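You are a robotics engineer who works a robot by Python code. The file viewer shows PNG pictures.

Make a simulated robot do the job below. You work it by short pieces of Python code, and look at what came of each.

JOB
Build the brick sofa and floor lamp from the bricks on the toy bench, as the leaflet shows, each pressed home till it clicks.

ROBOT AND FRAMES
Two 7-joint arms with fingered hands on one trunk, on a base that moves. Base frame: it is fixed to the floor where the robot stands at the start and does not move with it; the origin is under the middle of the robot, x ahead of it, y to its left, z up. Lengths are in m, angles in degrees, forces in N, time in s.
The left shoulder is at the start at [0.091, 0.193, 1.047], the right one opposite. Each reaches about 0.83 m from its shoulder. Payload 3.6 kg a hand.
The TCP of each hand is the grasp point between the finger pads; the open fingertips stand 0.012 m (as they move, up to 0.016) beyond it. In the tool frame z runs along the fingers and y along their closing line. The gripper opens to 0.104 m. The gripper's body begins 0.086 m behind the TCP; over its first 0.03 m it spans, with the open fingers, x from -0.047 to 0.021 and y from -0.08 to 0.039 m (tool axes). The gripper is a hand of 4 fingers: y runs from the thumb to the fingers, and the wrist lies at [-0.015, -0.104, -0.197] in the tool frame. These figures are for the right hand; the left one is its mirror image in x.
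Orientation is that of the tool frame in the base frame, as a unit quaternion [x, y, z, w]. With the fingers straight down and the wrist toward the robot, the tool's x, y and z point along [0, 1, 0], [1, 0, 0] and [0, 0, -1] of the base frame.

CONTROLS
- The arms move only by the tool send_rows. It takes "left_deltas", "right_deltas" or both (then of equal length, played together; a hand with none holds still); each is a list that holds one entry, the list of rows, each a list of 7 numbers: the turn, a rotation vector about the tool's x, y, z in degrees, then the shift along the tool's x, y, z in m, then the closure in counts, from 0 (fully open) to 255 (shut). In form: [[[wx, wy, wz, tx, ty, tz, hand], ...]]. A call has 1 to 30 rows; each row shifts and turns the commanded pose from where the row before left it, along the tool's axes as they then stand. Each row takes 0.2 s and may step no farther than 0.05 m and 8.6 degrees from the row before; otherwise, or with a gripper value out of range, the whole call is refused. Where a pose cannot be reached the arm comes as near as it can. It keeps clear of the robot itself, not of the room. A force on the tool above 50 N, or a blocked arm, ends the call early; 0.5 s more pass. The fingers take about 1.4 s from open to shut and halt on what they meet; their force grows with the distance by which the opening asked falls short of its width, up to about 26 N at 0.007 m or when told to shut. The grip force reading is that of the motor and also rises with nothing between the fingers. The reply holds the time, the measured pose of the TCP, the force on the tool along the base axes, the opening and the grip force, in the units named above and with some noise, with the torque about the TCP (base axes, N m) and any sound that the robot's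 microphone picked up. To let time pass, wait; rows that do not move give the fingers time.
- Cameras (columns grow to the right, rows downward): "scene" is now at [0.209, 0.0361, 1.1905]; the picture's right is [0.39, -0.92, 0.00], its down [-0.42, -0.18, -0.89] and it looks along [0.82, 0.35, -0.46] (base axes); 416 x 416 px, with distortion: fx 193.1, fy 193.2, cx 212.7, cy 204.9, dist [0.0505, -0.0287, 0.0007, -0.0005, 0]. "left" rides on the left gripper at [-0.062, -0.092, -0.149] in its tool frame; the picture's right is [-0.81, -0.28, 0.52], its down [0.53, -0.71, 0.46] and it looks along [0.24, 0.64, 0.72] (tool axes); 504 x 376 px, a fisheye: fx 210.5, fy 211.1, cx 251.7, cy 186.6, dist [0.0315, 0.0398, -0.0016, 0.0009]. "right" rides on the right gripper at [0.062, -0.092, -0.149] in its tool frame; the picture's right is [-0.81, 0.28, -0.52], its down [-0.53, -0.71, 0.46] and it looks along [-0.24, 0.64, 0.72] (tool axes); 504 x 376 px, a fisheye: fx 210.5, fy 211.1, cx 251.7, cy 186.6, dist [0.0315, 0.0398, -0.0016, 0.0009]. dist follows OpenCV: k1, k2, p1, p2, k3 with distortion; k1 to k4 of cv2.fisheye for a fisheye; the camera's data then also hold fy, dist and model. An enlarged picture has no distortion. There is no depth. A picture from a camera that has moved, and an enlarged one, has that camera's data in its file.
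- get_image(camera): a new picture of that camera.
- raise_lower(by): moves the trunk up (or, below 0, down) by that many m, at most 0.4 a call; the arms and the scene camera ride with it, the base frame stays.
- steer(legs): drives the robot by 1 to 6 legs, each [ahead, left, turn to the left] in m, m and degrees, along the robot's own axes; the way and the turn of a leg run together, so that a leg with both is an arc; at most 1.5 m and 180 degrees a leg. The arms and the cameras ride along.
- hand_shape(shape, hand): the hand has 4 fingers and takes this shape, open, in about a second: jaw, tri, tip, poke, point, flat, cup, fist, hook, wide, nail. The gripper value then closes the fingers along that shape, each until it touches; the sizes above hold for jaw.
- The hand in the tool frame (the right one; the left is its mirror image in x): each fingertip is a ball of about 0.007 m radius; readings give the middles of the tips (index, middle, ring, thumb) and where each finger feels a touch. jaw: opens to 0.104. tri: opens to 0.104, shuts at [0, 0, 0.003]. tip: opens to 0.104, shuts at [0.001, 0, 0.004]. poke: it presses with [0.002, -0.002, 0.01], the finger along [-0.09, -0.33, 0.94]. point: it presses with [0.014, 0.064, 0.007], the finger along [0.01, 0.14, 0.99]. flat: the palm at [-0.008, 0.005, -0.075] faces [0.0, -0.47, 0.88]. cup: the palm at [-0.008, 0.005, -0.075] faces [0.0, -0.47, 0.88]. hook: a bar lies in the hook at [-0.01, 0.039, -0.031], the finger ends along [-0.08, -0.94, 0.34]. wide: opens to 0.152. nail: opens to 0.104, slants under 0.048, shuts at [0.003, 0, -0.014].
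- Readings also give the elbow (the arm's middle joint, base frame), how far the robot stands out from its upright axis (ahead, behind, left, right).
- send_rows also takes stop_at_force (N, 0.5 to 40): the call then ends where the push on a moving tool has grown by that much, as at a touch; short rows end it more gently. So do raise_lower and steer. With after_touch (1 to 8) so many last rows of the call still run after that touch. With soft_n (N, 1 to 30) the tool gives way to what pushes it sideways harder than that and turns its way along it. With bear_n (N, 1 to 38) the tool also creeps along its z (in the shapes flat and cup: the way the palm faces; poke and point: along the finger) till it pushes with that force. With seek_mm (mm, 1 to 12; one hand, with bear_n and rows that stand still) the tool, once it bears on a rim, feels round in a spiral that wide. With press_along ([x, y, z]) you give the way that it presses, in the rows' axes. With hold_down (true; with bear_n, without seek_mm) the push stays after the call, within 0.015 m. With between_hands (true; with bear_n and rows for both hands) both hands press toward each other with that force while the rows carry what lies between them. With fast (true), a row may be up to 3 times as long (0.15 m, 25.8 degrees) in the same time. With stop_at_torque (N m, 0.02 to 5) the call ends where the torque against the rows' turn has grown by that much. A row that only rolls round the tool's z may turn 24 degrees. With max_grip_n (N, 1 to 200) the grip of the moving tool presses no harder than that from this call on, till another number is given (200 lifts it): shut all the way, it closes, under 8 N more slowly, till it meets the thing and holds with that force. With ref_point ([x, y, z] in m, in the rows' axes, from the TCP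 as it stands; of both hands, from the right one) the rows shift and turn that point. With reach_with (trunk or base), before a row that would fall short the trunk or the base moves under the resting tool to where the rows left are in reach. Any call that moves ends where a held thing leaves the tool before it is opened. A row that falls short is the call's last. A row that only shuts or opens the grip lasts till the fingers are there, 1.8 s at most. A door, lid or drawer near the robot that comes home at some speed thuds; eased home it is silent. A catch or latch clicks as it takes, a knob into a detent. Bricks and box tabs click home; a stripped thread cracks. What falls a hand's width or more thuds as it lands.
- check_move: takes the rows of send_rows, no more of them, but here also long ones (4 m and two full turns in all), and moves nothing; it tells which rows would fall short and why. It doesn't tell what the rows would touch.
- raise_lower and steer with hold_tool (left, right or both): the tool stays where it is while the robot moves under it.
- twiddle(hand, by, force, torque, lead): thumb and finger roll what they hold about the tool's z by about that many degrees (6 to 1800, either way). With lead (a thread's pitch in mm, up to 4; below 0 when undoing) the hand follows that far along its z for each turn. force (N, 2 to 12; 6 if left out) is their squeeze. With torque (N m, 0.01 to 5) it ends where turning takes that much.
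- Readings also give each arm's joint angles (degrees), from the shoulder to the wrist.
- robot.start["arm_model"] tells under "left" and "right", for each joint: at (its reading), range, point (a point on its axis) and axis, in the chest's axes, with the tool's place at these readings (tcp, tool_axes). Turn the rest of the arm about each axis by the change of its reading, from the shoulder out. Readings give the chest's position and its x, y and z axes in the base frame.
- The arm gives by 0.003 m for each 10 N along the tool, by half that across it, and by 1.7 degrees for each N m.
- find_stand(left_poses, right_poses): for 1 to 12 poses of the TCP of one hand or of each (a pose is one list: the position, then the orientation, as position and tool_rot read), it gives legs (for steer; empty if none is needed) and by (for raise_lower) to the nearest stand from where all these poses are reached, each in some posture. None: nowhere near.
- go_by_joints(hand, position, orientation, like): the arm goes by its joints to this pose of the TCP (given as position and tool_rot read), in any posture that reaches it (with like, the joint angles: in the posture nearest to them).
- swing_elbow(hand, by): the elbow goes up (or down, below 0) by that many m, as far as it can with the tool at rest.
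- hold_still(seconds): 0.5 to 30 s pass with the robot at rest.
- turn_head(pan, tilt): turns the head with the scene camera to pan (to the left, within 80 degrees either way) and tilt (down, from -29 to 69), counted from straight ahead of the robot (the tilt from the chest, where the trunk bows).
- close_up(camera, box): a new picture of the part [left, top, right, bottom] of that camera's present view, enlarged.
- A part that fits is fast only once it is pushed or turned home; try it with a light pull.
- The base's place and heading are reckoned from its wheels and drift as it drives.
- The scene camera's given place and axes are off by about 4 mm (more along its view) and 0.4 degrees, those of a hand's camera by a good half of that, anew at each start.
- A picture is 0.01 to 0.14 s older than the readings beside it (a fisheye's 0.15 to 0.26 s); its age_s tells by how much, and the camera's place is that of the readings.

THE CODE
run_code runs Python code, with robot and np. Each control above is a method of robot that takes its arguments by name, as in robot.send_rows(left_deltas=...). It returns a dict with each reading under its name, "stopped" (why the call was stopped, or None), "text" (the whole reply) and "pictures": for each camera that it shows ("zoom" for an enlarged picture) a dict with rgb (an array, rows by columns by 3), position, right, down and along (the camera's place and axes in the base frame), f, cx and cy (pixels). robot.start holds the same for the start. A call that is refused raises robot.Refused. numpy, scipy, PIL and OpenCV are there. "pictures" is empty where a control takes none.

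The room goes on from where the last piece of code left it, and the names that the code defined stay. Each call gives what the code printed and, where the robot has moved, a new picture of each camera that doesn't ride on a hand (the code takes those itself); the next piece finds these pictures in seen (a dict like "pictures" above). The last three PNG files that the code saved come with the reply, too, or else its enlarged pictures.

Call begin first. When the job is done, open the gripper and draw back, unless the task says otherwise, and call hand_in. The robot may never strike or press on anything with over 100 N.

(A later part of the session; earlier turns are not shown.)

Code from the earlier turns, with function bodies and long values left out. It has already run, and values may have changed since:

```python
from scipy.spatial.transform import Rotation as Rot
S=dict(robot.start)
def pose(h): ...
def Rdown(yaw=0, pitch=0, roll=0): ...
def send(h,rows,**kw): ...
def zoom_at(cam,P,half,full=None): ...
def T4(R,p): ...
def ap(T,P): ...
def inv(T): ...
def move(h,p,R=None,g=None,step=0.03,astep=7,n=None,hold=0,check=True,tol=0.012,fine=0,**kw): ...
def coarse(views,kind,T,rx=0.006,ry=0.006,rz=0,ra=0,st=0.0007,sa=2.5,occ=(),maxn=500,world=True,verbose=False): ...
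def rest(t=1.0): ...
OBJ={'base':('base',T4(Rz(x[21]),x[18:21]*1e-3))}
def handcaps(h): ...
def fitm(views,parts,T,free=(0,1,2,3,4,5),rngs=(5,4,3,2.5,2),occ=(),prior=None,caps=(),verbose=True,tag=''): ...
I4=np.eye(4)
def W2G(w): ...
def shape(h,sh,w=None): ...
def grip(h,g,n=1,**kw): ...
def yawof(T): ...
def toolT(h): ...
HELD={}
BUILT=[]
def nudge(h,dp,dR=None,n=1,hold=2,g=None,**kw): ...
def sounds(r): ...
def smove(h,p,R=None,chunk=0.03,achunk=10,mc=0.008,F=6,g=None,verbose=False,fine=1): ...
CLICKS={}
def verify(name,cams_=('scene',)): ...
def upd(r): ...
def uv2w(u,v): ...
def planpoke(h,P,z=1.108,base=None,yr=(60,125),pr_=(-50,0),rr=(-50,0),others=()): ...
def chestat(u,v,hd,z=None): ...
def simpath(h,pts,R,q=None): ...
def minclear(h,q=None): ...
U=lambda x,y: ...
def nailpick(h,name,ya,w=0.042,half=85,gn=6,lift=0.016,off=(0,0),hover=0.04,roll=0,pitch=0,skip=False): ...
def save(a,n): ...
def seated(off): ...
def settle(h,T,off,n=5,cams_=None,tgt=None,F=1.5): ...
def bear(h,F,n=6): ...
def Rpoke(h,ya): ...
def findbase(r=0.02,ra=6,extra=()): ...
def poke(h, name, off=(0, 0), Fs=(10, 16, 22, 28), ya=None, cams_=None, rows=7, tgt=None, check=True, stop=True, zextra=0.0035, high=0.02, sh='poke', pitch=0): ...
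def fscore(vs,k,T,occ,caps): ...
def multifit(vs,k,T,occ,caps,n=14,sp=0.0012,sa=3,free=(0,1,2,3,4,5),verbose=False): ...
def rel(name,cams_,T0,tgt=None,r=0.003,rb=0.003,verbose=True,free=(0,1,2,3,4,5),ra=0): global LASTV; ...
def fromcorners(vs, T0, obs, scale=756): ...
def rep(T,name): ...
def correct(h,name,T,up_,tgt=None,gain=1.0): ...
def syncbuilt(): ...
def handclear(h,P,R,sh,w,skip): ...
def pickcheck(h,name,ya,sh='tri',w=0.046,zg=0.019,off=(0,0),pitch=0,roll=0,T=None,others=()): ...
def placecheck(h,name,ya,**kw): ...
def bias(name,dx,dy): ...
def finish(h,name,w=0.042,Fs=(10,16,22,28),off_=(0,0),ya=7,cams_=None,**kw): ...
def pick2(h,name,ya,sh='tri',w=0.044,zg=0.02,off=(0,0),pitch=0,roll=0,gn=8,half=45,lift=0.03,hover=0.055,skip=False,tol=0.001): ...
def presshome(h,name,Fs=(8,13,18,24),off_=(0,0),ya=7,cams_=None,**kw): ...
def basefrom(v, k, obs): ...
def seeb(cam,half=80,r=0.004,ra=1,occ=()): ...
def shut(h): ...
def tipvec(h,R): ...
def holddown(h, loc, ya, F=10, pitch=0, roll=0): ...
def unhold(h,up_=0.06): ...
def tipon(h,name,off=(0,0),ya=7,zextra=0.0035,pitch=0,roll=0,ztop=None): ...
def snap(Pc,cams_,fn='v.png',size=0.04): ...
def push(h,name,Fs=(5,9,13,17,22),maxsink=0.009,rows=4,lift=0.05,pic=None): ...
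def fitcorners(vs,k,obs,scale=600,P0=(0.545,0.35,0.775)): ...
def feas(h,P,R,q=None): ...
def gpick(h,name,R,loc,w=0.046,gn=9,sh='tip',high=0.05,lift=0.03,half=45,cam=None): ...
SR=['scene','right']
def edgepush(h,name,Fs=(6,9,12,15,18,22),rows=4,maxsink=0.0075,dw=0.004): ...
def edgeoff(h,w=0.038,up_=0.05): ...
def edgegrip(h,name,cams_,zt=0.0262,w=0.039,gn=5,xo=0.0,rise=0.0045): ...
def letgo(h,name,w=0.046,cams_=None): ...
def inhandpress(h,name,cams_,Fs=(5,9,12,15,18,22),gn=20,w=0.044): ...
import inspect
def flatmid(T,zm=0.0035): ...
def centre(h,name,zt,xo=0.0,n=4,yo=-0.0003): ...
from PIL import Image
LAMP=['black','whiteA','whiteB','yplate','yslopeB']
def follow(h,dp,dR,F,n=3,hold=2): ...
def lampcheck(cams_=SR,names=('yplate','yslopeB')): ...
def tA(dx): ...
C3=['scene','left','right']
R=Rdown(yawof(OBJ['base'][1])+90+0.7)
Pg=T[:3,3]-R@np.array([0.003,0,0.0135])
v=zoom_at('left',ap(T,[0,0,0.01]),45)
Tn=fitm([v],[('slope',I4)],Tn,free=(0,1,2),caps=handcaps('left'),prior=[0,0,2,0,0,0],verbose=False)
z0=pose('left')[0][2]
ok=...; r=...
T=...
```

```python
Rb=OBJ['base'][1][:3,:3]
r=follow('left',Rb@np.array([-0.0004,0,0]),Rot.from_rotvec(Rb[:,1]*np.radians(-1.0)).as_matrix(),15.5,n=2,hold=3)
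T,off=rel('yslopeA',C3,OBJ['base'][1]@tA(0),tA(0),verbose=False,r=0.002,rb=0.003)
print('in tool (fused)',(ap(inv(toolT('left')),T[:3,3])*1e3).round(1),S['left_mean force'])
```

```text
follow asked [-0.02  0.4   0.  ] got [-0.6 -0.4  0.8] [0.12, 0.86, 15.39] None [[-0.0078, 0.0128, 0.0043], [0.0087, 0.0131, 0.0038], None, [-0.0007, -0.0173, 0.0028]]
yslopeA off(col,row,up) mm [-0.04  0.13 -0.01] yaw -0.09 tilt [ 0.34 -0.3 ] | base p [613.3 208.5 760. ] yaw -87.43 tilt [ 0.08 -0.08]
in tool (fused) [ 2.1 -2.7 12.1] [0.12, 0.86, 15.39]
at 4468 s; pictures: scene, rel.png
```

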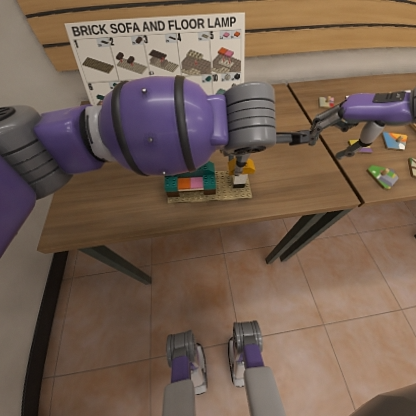

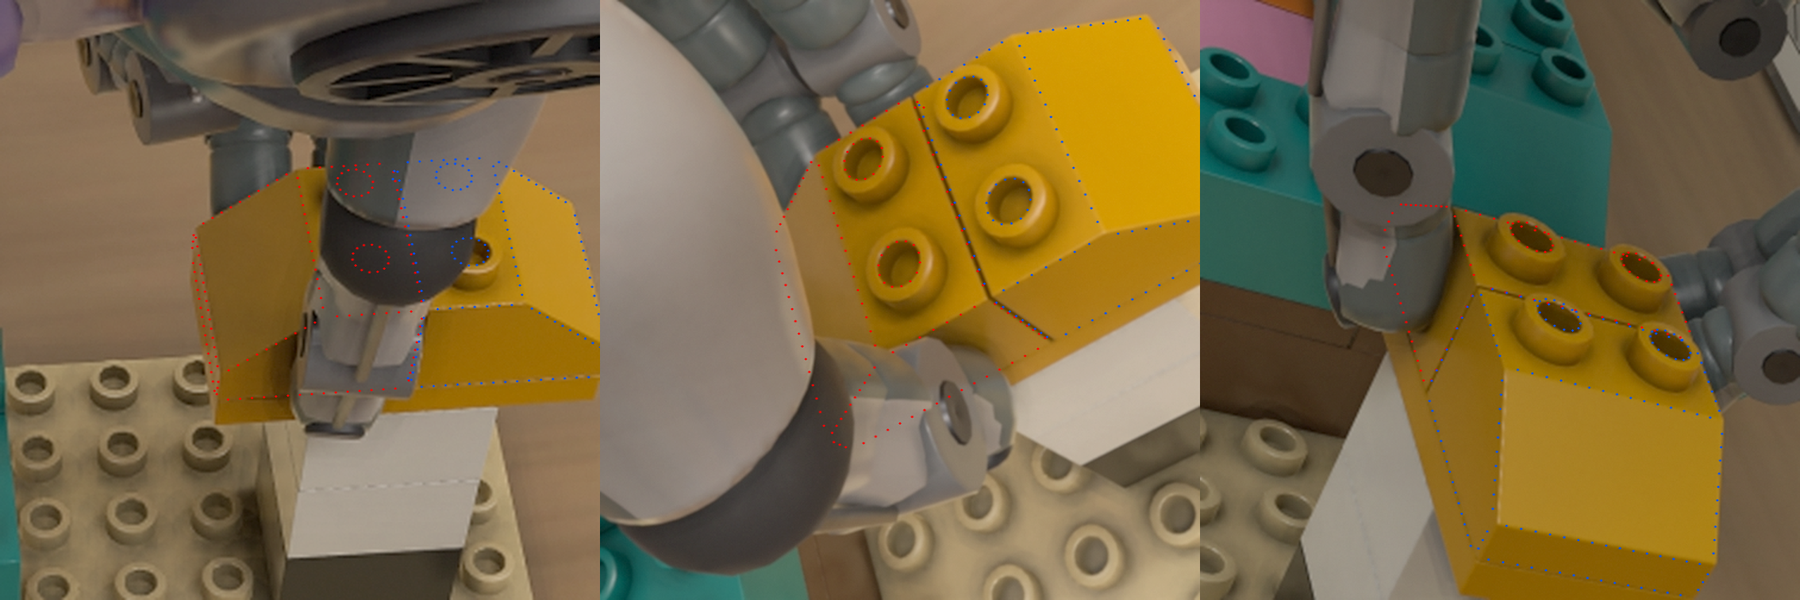

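```python
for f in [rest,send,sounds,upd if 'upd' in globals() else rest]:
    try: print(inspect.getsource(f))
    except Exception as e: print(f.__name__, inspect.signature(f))
print({k:v for k,v in S.items() if not k.startswith(('left','right')) and k not in('pictures','text')})
print(r['text'])
print(CLICKS)
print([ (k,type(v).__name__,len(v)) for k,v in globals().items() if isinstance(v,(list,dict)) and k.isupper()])
```

```text
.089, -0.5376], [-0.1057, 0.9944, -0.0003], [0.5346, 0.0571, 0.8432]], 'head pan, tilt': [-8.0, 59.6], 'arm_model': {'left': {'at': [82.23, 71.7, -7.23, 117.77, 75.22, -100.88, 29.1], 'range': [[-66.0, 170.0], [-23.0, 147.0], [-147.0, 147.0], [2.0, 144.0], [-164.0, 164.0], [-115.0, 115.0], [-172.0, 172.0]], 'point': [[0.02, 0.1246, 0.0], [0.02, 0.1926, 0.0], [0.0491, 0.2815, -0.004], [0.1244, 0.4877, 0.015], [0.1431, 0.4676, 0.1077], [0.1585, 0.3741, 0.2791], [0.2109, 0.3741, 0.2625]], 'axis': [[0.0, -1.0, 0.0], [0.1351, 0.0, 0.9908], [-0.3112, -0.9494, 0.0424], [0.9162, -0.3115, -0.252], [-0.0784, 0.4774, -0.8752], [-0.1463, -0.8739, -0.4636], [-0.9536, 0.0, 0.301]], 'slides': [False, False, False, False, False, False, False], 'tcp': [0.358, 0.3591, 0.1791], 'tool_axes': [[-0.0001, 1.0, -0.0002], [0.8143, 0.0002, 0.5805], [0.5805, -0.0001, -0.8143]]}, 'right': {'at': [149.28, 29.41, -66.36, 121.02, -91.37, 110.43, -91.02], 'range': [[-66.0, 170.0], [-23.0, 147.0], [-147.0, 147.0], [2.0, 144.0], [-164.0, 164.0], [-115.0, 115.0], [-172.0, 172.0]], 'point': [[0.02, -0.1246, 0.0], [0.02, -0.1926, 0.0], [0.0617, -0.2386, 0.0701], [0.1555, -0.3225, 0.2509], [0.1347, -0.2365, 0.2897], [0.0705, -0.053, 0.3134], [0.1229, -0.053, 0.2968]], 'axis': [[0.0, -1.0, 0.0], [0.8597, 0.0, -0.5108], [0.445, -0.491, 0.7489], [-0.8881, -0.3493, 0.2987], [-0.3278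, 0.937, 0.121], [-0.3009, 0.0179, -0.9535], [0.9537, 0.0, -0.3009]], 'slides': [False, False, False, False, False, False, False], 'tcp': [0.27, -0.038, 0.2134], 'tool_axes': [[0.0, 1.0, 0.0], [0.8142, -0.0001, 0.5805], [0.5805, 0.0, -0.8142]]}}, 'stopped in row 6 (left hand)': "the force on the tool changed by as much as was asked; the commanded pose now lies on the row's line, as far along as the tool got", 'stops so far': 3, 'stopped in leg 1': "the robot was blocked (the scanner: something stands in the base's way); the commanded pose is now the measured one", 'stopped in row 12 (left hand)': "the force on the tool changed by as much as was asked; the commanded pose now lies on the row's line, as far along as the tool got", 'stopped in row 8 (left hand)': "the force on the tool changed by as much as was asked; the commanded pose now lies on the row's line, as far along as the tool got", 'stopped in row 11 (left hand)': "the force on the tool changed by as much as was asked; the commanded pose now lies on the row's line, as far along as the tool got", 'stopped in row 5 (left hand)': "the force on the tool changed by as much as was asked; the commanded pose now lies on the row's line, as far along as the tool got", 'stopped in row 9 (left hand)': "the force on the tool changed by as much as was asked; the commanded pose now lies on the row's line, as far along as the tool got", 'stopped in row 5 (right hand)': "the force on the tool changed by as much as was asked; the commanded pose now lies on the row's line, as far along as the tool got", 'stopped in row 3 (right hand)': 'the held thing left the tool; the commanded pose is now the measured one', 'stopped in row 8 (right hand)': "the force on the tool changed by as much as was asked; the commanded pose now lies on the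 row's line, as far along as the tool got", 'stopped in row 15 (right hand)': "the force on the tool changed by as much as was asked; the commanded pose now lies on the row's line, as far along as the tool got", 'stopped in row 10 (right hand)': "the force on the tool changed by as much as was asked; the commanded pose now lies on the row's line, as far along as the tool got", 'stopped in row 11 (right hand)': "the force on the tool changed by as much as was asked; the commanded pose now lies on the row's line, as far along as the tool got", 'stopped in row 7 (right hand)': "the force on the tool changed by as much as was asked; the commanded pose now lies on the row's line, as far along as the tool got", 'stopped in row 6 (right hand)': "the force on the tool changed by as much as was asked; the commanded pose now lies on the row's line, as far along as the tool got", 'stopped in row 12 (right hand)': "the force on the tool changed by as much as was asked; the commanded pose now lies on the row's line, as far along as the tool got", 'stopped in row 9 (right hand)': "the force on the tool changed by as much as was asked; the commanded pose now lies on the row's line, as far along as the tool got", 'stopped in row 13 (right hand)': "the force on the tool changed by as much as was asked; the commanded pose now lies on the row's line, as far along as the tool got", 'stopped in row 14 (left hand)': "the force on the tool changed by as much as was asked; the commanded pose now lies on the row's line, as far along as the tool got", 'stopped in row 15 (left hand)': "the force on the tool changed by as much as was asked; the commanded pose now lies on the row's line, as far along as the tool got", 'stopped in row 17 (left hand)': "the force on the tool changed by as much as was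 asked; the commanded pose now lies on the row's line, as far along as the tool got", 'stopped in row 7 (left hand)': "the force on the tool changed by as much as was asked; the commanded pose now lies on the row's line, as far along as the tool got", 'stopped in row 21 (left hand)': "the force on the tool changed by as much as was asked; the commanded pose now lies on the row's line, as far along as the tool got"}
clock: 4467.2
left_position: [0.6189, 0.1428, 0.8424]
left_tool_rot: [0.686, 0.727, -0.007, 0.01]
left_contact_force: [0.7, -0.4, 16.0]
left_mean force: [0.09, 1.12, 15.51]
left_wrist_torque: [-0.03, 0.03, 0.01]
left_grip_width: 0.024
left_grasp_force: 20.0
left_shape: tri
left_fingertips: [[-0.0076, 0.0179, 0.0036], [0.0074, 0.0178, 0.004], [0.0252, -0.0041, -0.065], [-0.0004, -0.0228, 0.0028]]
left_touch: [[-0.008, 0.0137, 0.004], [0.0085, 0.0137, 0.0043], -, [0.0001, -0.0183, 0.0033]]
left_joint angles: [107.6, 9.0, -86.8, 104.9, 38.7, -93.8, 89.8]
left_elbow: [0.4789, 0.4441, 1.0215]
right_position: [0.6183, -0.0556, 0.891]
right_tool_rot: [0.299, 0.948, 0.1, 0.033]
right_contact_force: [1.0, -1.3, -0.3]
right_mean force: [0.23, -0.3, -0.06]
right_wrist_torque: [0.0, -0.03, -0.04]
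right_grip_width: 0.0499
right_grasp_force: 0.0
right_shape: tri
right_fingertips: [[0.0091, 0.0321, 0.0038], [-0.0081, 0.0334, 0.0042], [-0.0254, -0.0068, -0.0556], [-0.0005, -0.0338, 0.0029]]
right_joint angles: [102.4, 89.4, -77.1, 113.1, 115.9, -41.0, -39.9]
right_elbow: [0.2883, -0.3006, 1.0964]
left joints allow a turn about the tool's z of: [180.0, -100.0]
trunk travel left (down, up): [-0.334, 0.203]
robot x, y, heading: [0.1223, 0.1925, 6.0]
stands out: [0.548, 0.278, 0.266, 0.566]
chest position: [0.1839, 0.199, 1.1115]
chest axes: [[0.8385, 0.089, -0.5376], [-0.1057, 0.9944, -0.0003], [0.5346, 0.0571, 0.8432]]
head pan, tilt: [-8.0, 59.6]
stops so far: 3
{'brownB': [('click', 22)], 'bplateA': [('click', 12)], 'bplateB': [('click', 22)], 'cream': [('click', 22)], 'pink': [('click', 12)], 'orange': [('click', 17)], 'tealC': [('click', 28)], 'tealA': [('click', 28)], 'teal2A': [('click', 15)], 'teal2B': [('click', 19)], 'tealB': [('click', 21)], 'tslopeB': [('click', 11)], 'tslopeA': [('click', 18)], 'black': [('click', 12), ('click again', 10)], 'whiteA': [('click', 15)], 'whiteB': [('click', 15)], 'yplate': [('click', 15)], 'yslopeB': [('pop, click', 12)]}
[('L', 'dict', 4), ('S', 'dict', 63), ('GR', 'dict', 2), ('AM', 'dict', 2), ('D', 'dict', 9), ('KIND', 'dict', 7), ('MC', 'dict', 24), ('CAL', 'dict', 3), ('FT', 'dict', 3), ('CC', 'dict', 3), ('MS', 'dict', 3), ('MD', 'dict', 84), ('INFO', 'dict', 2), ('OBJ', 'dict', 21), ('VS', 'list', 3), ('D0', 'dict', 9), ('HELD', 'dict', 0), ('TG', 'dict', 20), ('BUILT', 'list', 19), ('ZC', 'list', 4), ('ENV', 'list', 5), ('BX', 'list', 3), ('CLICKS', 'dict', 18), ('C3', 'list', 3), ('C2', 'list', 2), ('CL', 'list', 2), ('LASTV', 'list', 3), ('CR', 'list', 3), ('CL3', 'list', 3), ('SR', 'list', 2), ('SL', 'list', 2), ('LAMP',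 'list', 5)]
at 4468 s; pictures: none, as the robot has not moved
```

```python
HEARD=[]
_upd0=upd
def upd(r):
    if r.get('heard'): HEARD.append((r.get('clock'),r['heard']));print('   >>> heard',r['heard'],r.get('clock'))
    return _upd0(r)
Rb=OBJ['base'][1][:3,:3]
r=follow('left',Rb@np.array([-0.0001,0,0]),Rot.from_rotvec(Rb[:,1]*np.radians(-0.6)).as_matrix(),16,n=2,hold=3)
T,off=rel('yslopeA',C3,OBJ['base'][1]@tA(0),tA(0),verbose=False,r=0.002,rb=0.003)
print('in tool (fused)',(ap(inv(toolT('left')),T[:3,3])*1e3).round(1),S['left_mean force'],S['left_wrist_torque'],HEARD)
```

```text
follow asked [-0.   0.1  0. ] got [ 0.   0.1 -0.2] [0.22, 0.57, 17.3] None [[-0.0081, 0.0129, 0.0043], [0.0074, 0.0128, 0.0042], None, [0.0009, -0.0172, 0.0032]]
yslopeA off(col,row,up) mm [-0.31  0.31 -0.27] yaw -0.06 tilt [ 0.3  -0.35] | base p [613.3 208.5 760. ] yaw -87.43 tilt [ 0.08 -0.09]
in tool (fused) [ 2.4 -2.5 12.2] [0.22, 0.57, 17.3] [-0.02, 0.02, 0.0] []
at 4470 s; pictures: scene, rel.png
```

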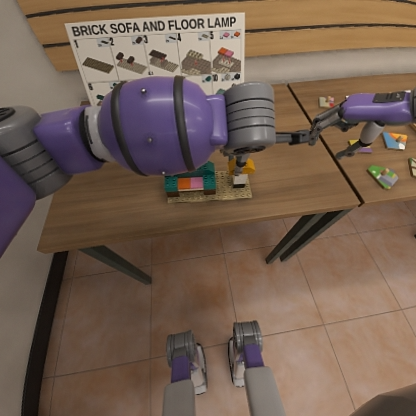

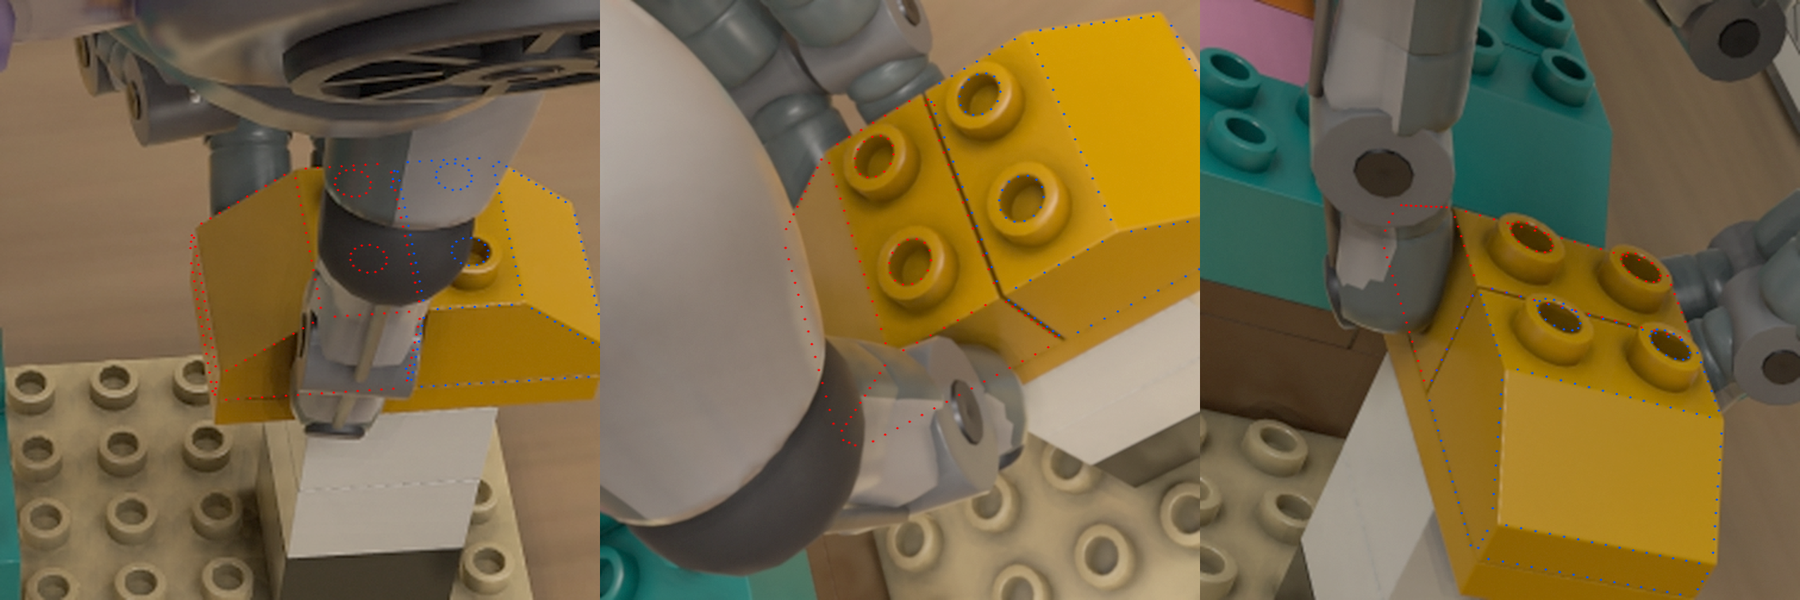

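```python
bear('left',10,5);bear('left',5,5)
r=grip('left',255,max_grip_n=10,n=2);rest(0.5)
bear('left',2,4)
r=grip('left',W2G(0.05));rest(0.5);print(S.get('left_touch'),S['left_mean force'])
r=nudge('left',[0,0,0.03],n=8,hold=0,stop_at_force=2);print(r['stopped']);r=nudge('left',[0,0,0.04],n=5,hold=0)
smove('left',[0.60,0.36,0.93],Rdown(-35),chunk=0.05,fine=0);rest(0.8)
BUILT.append('yslopeA')
if 'yslopeA' not in LAMP: LAMP.append('yslopeA')
lampcheck(names=('black','yplate','yslopeB','yslopeA'))
snap(ap(OBJ['base'][1],[0.08,-0.016,0.068]),SR,size=0.04);print(HEARD)
```

```text
bear 10 dz 0.4 [0.25, 0.03, 11.84] None None 0.0231
bear 5 dz 0.4 [0.69, -0.49, 6.29] None None 0.0227
bear 2 dz 0.3 [0.94, -0.58, 3.07] None None 0.0251
None [0.55, 0.1, 0.17]
None
smove ok; least clearance 172 mm [109.  57. -71. 121.  74. -66.  24.]
  base moved [0.  0.  0.1] turned -0.1
black off(col,row,up) mm [0.04 0.03 0.01] yaw -0.31 tilt [-0.23 -0.01] | base p [612.8 208.7 760.5] yaw -87.36 tilt [ 0.02 -0.31]
yplate off(col,row,up) mm [-0.06  0.25 -0.21] yaw 1.04 tilt [ 0.43 -0.32] | base p [613.1 208.7 760.2] yaw -87.36 tilt [ 0.02 -0.31]
yslopeB off(col,row,up) mm [0.31 0.36 0.02] yaw 0.95 tilt [-0.36 -0.1 ] | base p [613.  208.7 760.3] yaw -87.37 tilt [-0.08 -0.31]
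yslopeA off(col,row,up) mm [-0.02 -0.2   0.07] yaw 0.70 tilt [ 0.6  -0.08] | base p [612.8 208.6 760.3] yaw -87.40 tilt [ 0.1  -0.18]
[]
at 4492 s; pictures: scene, base.png, rel.png, v.png
```

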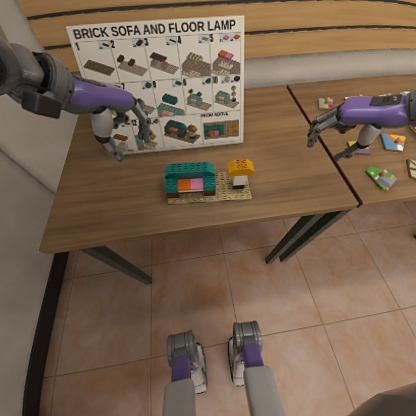

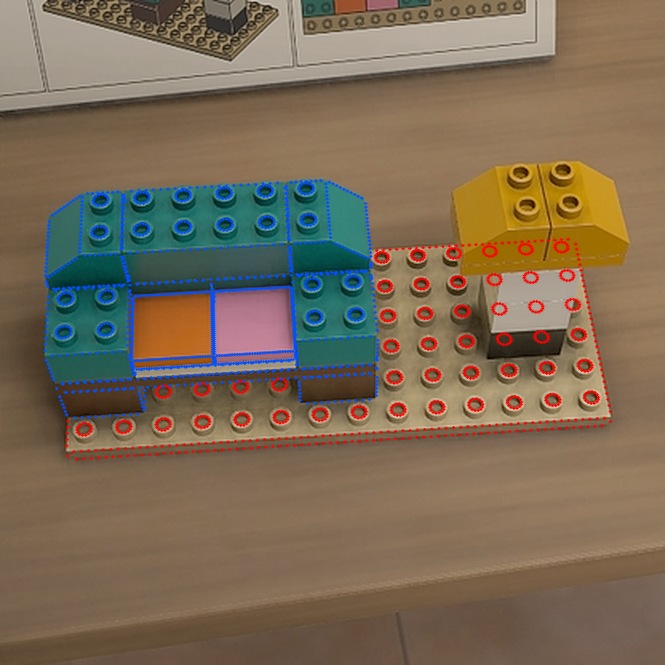

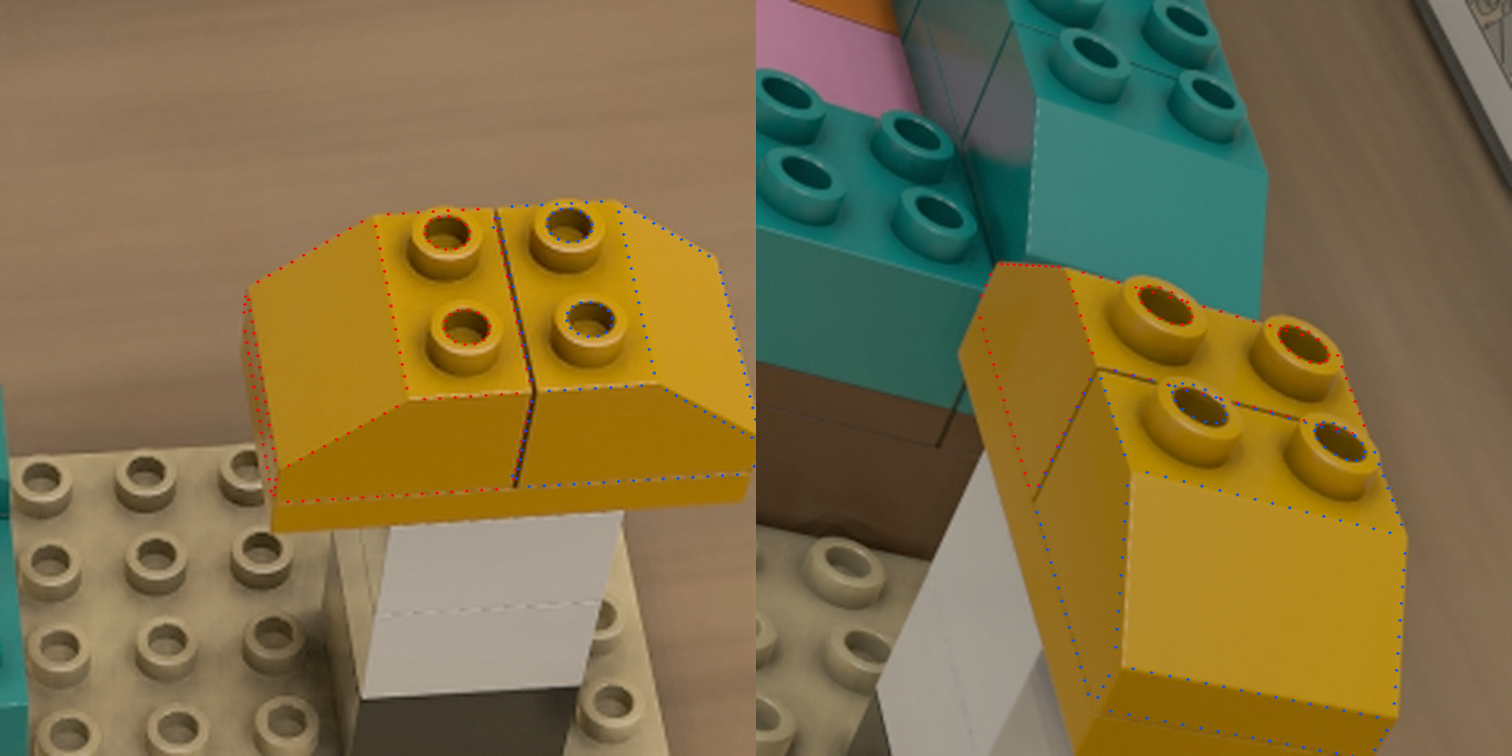

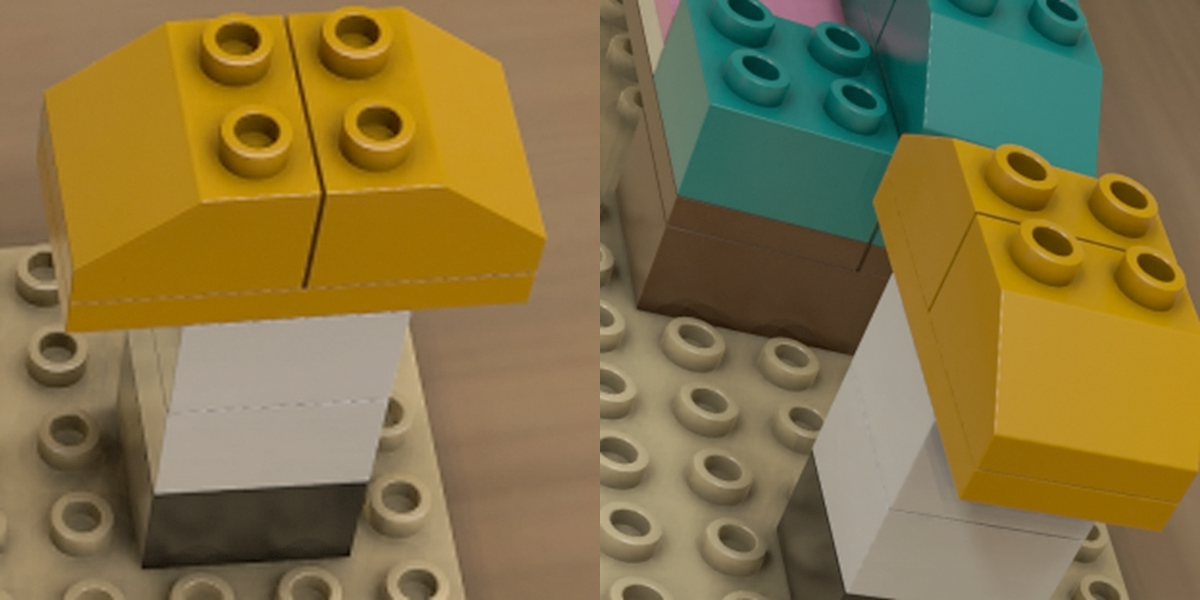

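```python
smove('left',[0.635,0.285,0.905],Rdown(-60,-15),chunk=0.05,fine=0);rest(0.8)
Tb=OBJ['base'][1]
a=zoom_at('left',ap(Tb,[0.048,-0.004,0.070]),32);b=zoom_at('right',ap(Tb,[0.112,-0.004,0.070]),32);c=zoom_at('scene',ap(Tb,[0.080,-0.016,0.070]),18)
ims=[np.array(Image.fromarray(v['rgb']).resize((750,750),Image.LANCZOS)) for v in (a,c,b)]
Image.fromarray(np.hstack(ims)).save('seams.png')
print(pose('left')[0],HEARD)
```

```text
smove ok; least clearance 157 mm [101.  48. -70. 109.  88. -47. -12.]
[0.6356 0.2839 0.9046] []
at 4498 s; pictures: scene
```

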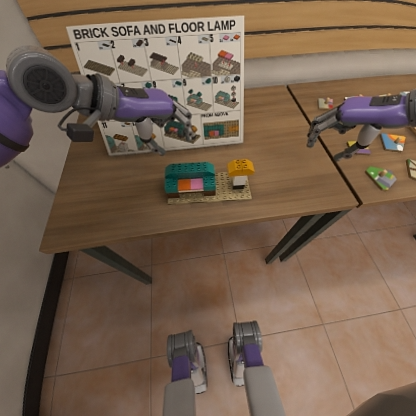

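```python
Image.fromarray(np.hstack([ims[0],ims[2]])).save('seam_ends.png');Image.fromarray(ims[1]).save('seam_front.png')
```

```text
at 4498 s; pictures: seam_ends.png, seam_front.png
```

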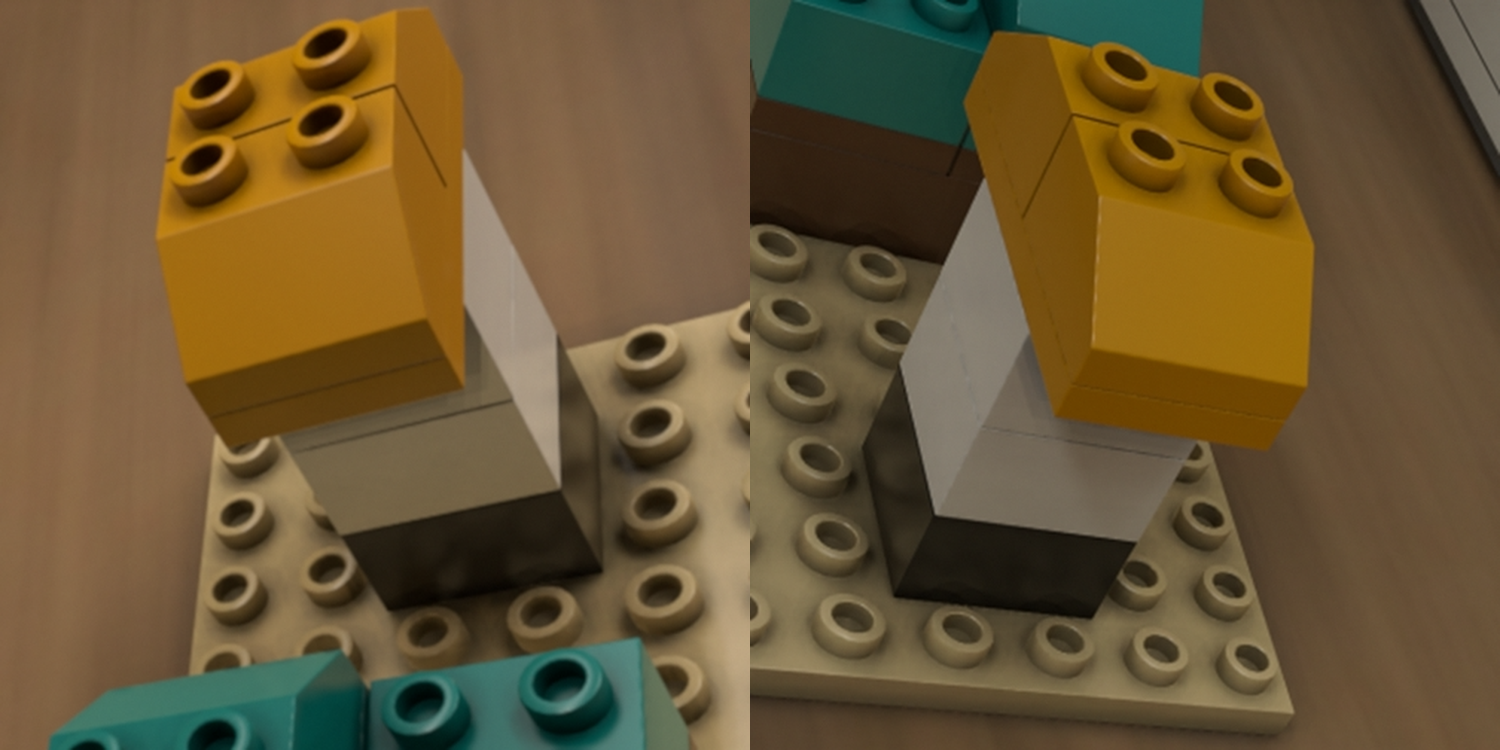

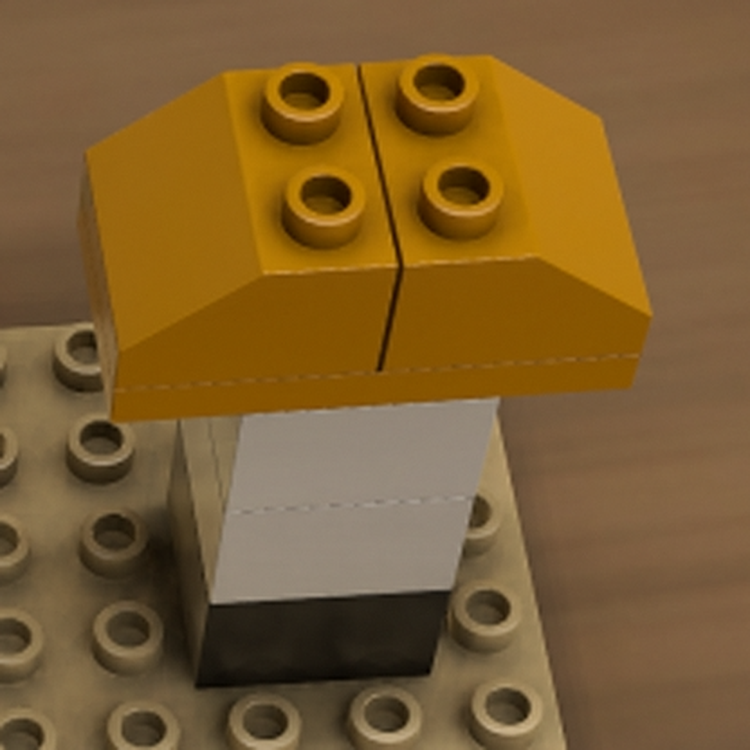

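```python
smove('left',[0.57,0.48,0.90],Rdown(-55,-15),chunk=0.05,fine=0);rest(0.8)
findbase(0.003,1)
for n in ['brownA','brownB','cream','pink','orange','teal2A','teal2B','tealB','tslopeA','tslopeB']:
    try: _=verify(n,SR)
    except Exception as e: print(n,e)
Tb=OBJ['base'][1]
m=zoom_at('scene',ap(Tb,[0,0,0.035]),45)
r=robot.close_up(camera='scene',box=[158,112,204,158]);lf=r['pictures']['zoom']['rgb']
r=robot.close_up(camera='scene',box=[158,132,260,234]);mo=r['pictures']['zoom']['rgb']
Image.fromarray(np.hstack([np.array(Image.fromarray(x).resize((760,760),Image.LANCZOS)) for x in (lf,mo)])).save('cmp.png')
snap(ap(Tb,[-0.01,0,0.03]),['left','right'],fn='sides.png',size=0.12)
print(HEARD)
```

```text
smove ok; least clearance 163 mm [ 88.  80. -61. 112. 118. -46. -46.]
  base moved [ 0.2 -0.3  0.5] turned -0.1
brownA off(col,row,up) mm [0.17 0.   0.01] yaw -0.11 tilt [-0.08  0.06] | base p [613.  208.3 760.1] yaw -87.48 tilt [ 0.03 -0.03]
brownB off(col,row,up) mm [ 0.05  0.07 -0.19] yaw -0.19 tilt [-0.52  0.08] | base p [613.2 208.5 759.8] yaw -87.47 tilt [ 0.04 -0.12]
cream off(col,row,up) mm [-0.05  0.16  0.71] yaw 0.11 tilt [ 0.28 -0.99] | base p [613.1 208.4 760. ] yaw -87.42 tilt [ 0.01 -0.11]
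pink off(col,row,up) mm [-0.01 -0.01  0.13] yaw 0.14 tilt [-0.06 -0.19] | base p [613.2 208.4 759.9] yaw -87.47 tilt [ 0.02 -0.08]
orange off(col,row,up) mm [-0.07  0.12  0.03] yaw 0.26 tilt [ 0.81 -0.21] | base p [613.4 208.5 759.7] yaw -87.36 tilt [ 0.04 -0.14]
teal2A off(col,row,up) mm [ 0.03  0.03 -0.11] yaw 0.36 tilt [-0.11 -0.22] | base p [613.  208.4 760.1] yaw -87.50 tilt [ 0.05 -0.04]
teal2B off(col,row,up) mm [-0.1   0.03 -0.15] yaw -0.11 tilt [-0.2  -0.07] | base p [613.  208.5 760.1] yaw -87.39 tilt [ 0.08 -0.19]
tealB off(col,row,up) mm [0.04 0.11 0.02] yaw 0.06 tilt [ 0.08 -0.04] | base p [613.8 208.7 759.4] yaw -87.38 tilt [-0.14 -0.2 ]
tslopeA off(col,row,up) mm [ 0.02  0.07 -0.07] yaw -0.16 tilt [ 0.25 -0.07] | base p [613.4 208.4 759.8] yaw -87.41 tilt [-0.06 -0.13]
tslopeB off(col,row,up) mm [ 0.01  0.14 -0.06] yaw 0.08 tilt [-0.25  0.19] | base p [613.1 208.5 760. ] yaw -87.49 tilt [ 0.   -0.12]
[]
at 4509 s; pictures: scene, rel.png, cmp.png, sides.png
```

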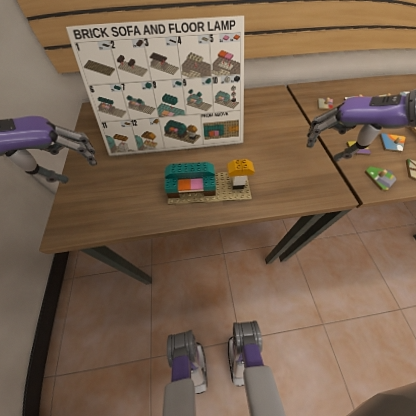

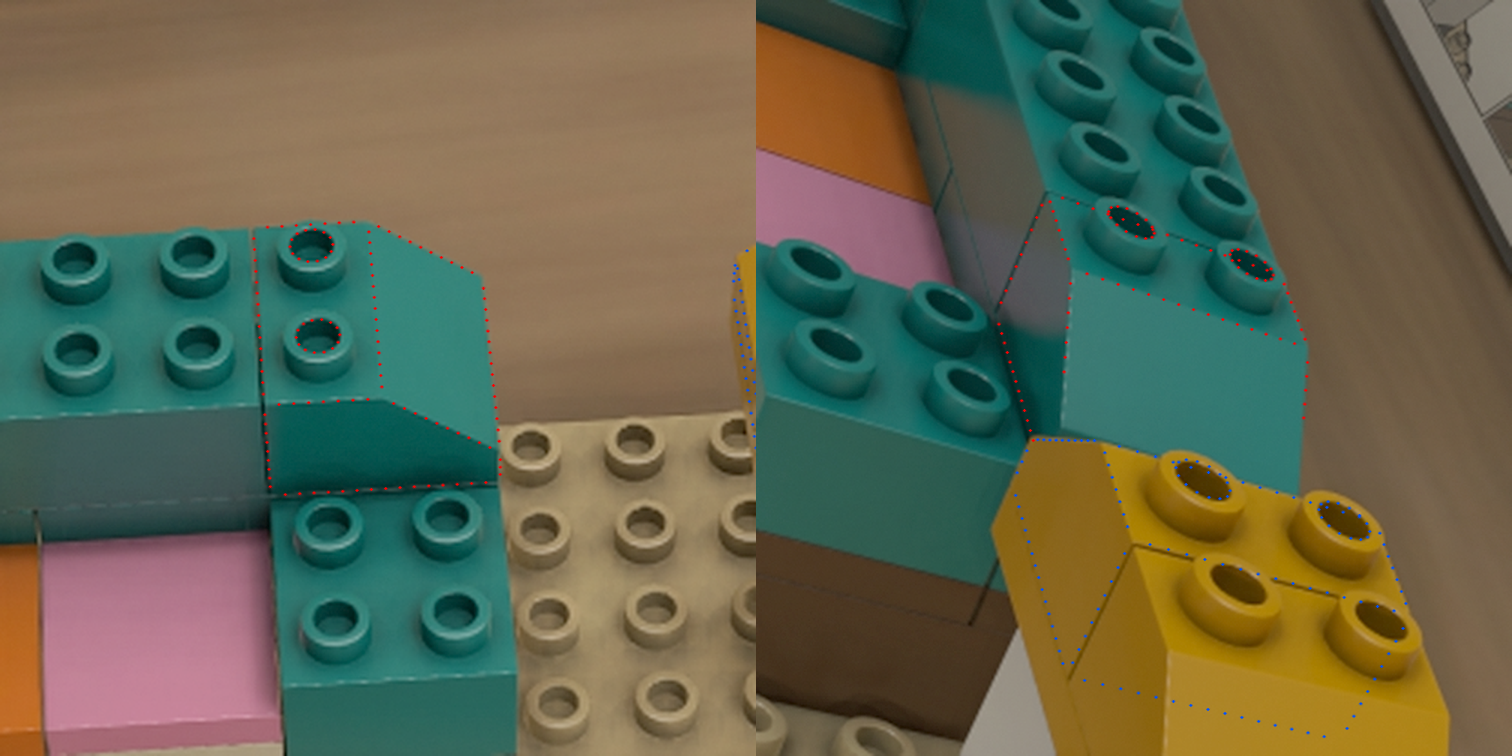

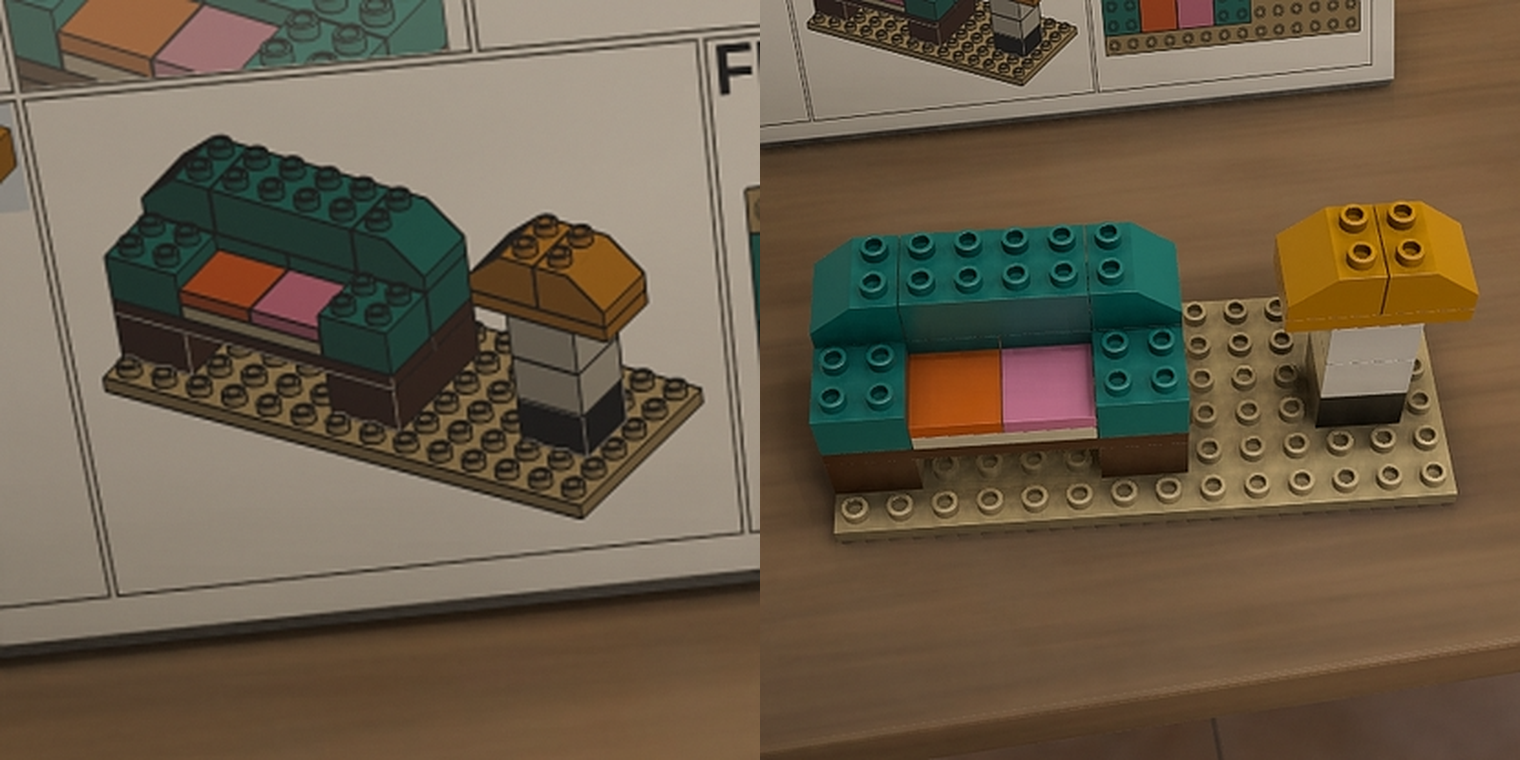

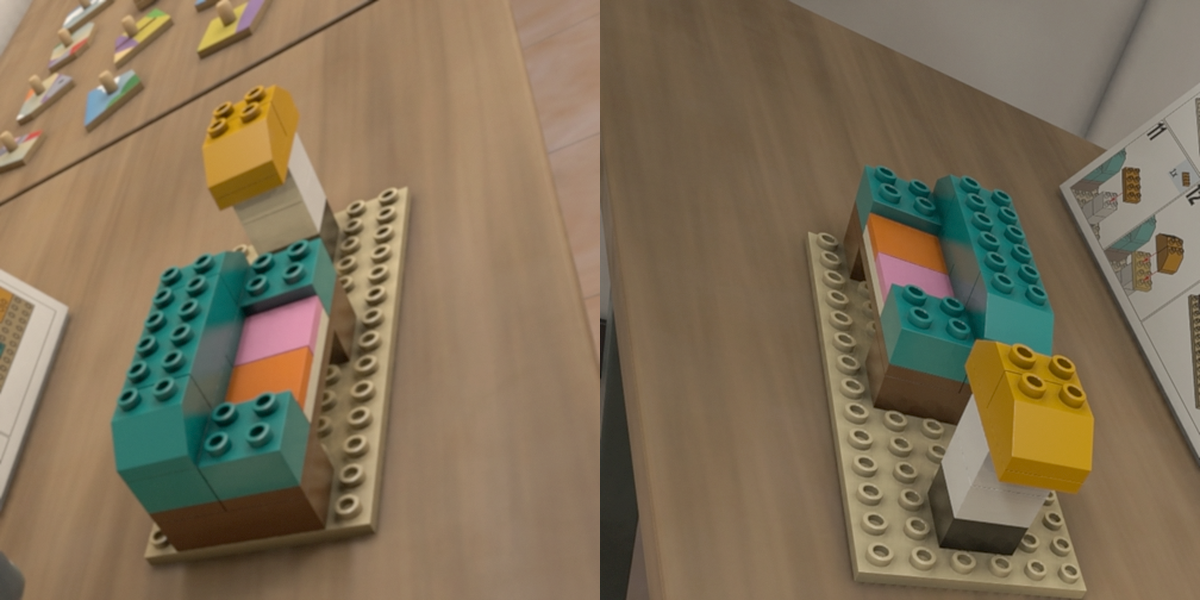

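```python
smove('right',[0.53,-0.20,0.95],Rdown(20,-10),chunk=0.05,fine=0)
smove('left',[0.50,0.60,0.95],Rdown(-60),chunk=0.05,fine=0)
grip('right',0);grip('left',0);rest(2.0)
print(S['left_grip_width'],S['right_grip_width'],pose('left')[0],pose('right')[0],HEARD)
findbase(0.003,1)
print(OBJ['base'][1][:3,3],yawof(OBJ['base'][1]))
for n in ('yplate','yslopeA','yslopeB'): _=verify(n,['scene'])
r=robot.close_up(camera='scene',box=[150,125,266,241]);Image.fromarray(r['pictures']['zoom']['rgb']).resize((832,832),Image.LANCZOS).save('final.png')
```

```text
smove ok; least clearance 219 mm [100. 123. -74. 126. 110. -35. -18.]
smove ok; least clearance 214 mm [ 92.  90. -53. 103. 122. -75. -55.]
0.097 0.0956 [0.5022 0.6029 0.9496] [ 0.5274 -0.1992  0.9499] []
  base moved [-0.1 -0.2  0.4] turned -0.0
[0.613  0.2083 0.76  ] -87.52372855629667
yplate off(col,row,up) mm [-18.86 -50.45  66.43] yaw 15.40 tilt [19.56 -7.06] | base p [613.1 208.6 760.2] yaw -87.36 tilt [ 0.03 -0.31]
yslopeA off(col,row,up) mm [ 0.7   2.45 -2.73] yaw 0.66 tilt [ 0.34 -0.57] | base p [612.9 208.5 760.3] yaw -87.40 tilt [ 0.09 -0.18]
yslopeB off(col,row,up) mm [ 0.74  1.75 -1.42] yaw 1.02 tilt [-0.31 -0.24] | base p [613.1 208.6 760.3] yaw -87.39 tilt [-0.1 -0.3]
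at 4552 s; pictures: scene, base.png, rel.png, final.png
```

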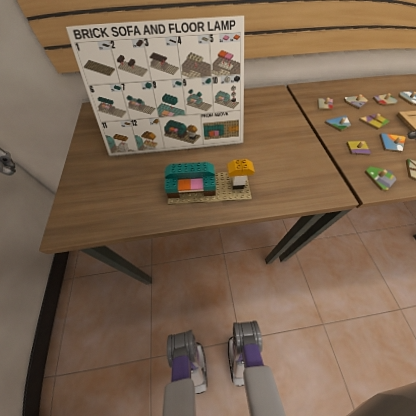

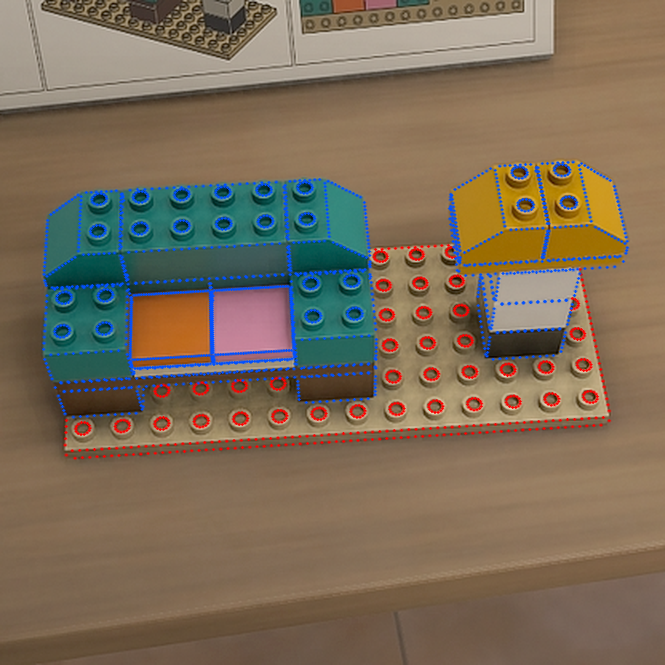

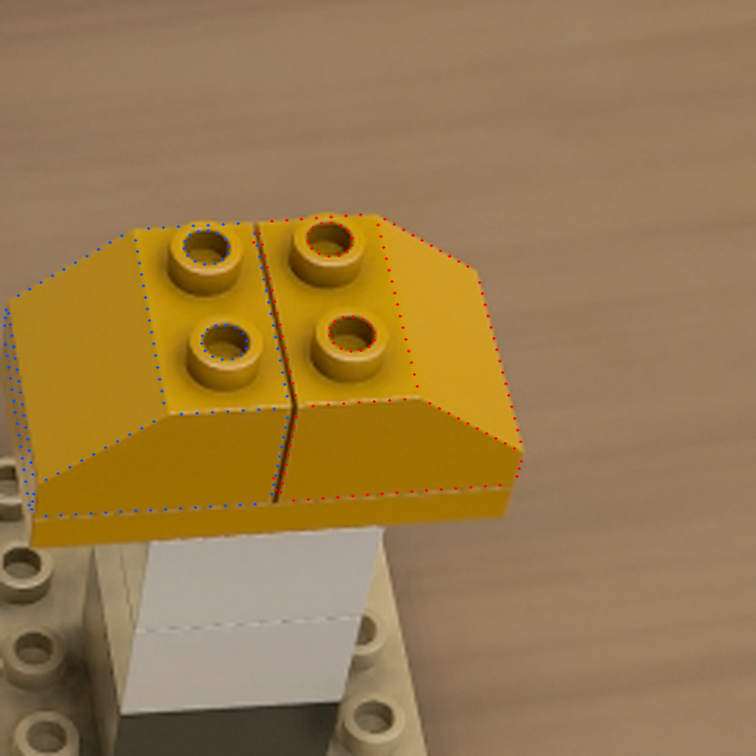

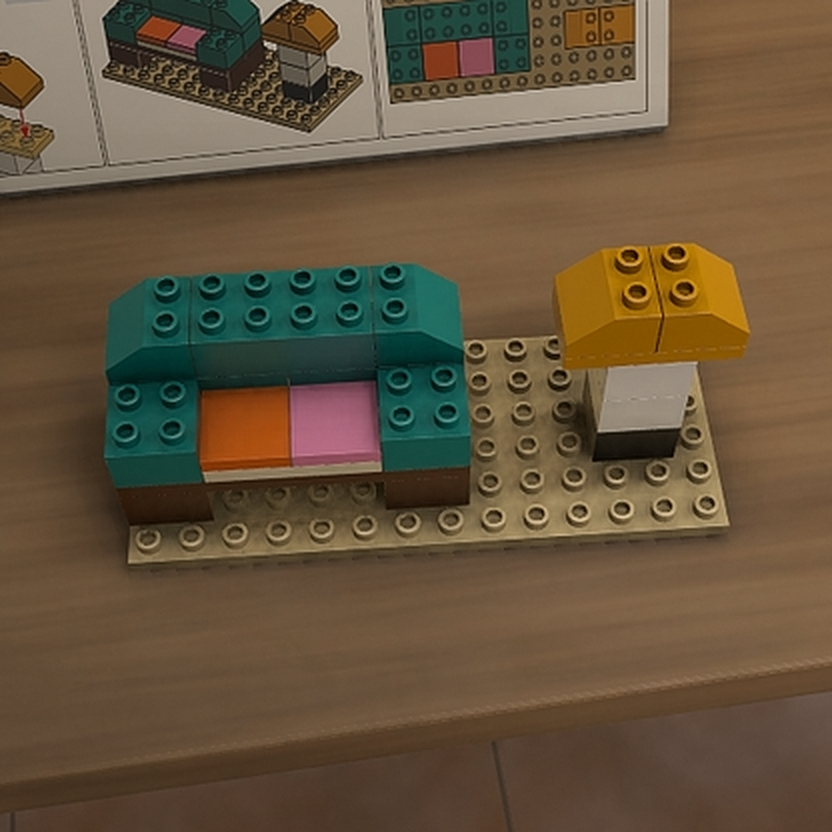

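Request:
hand_in()

```text
Handed in.
```

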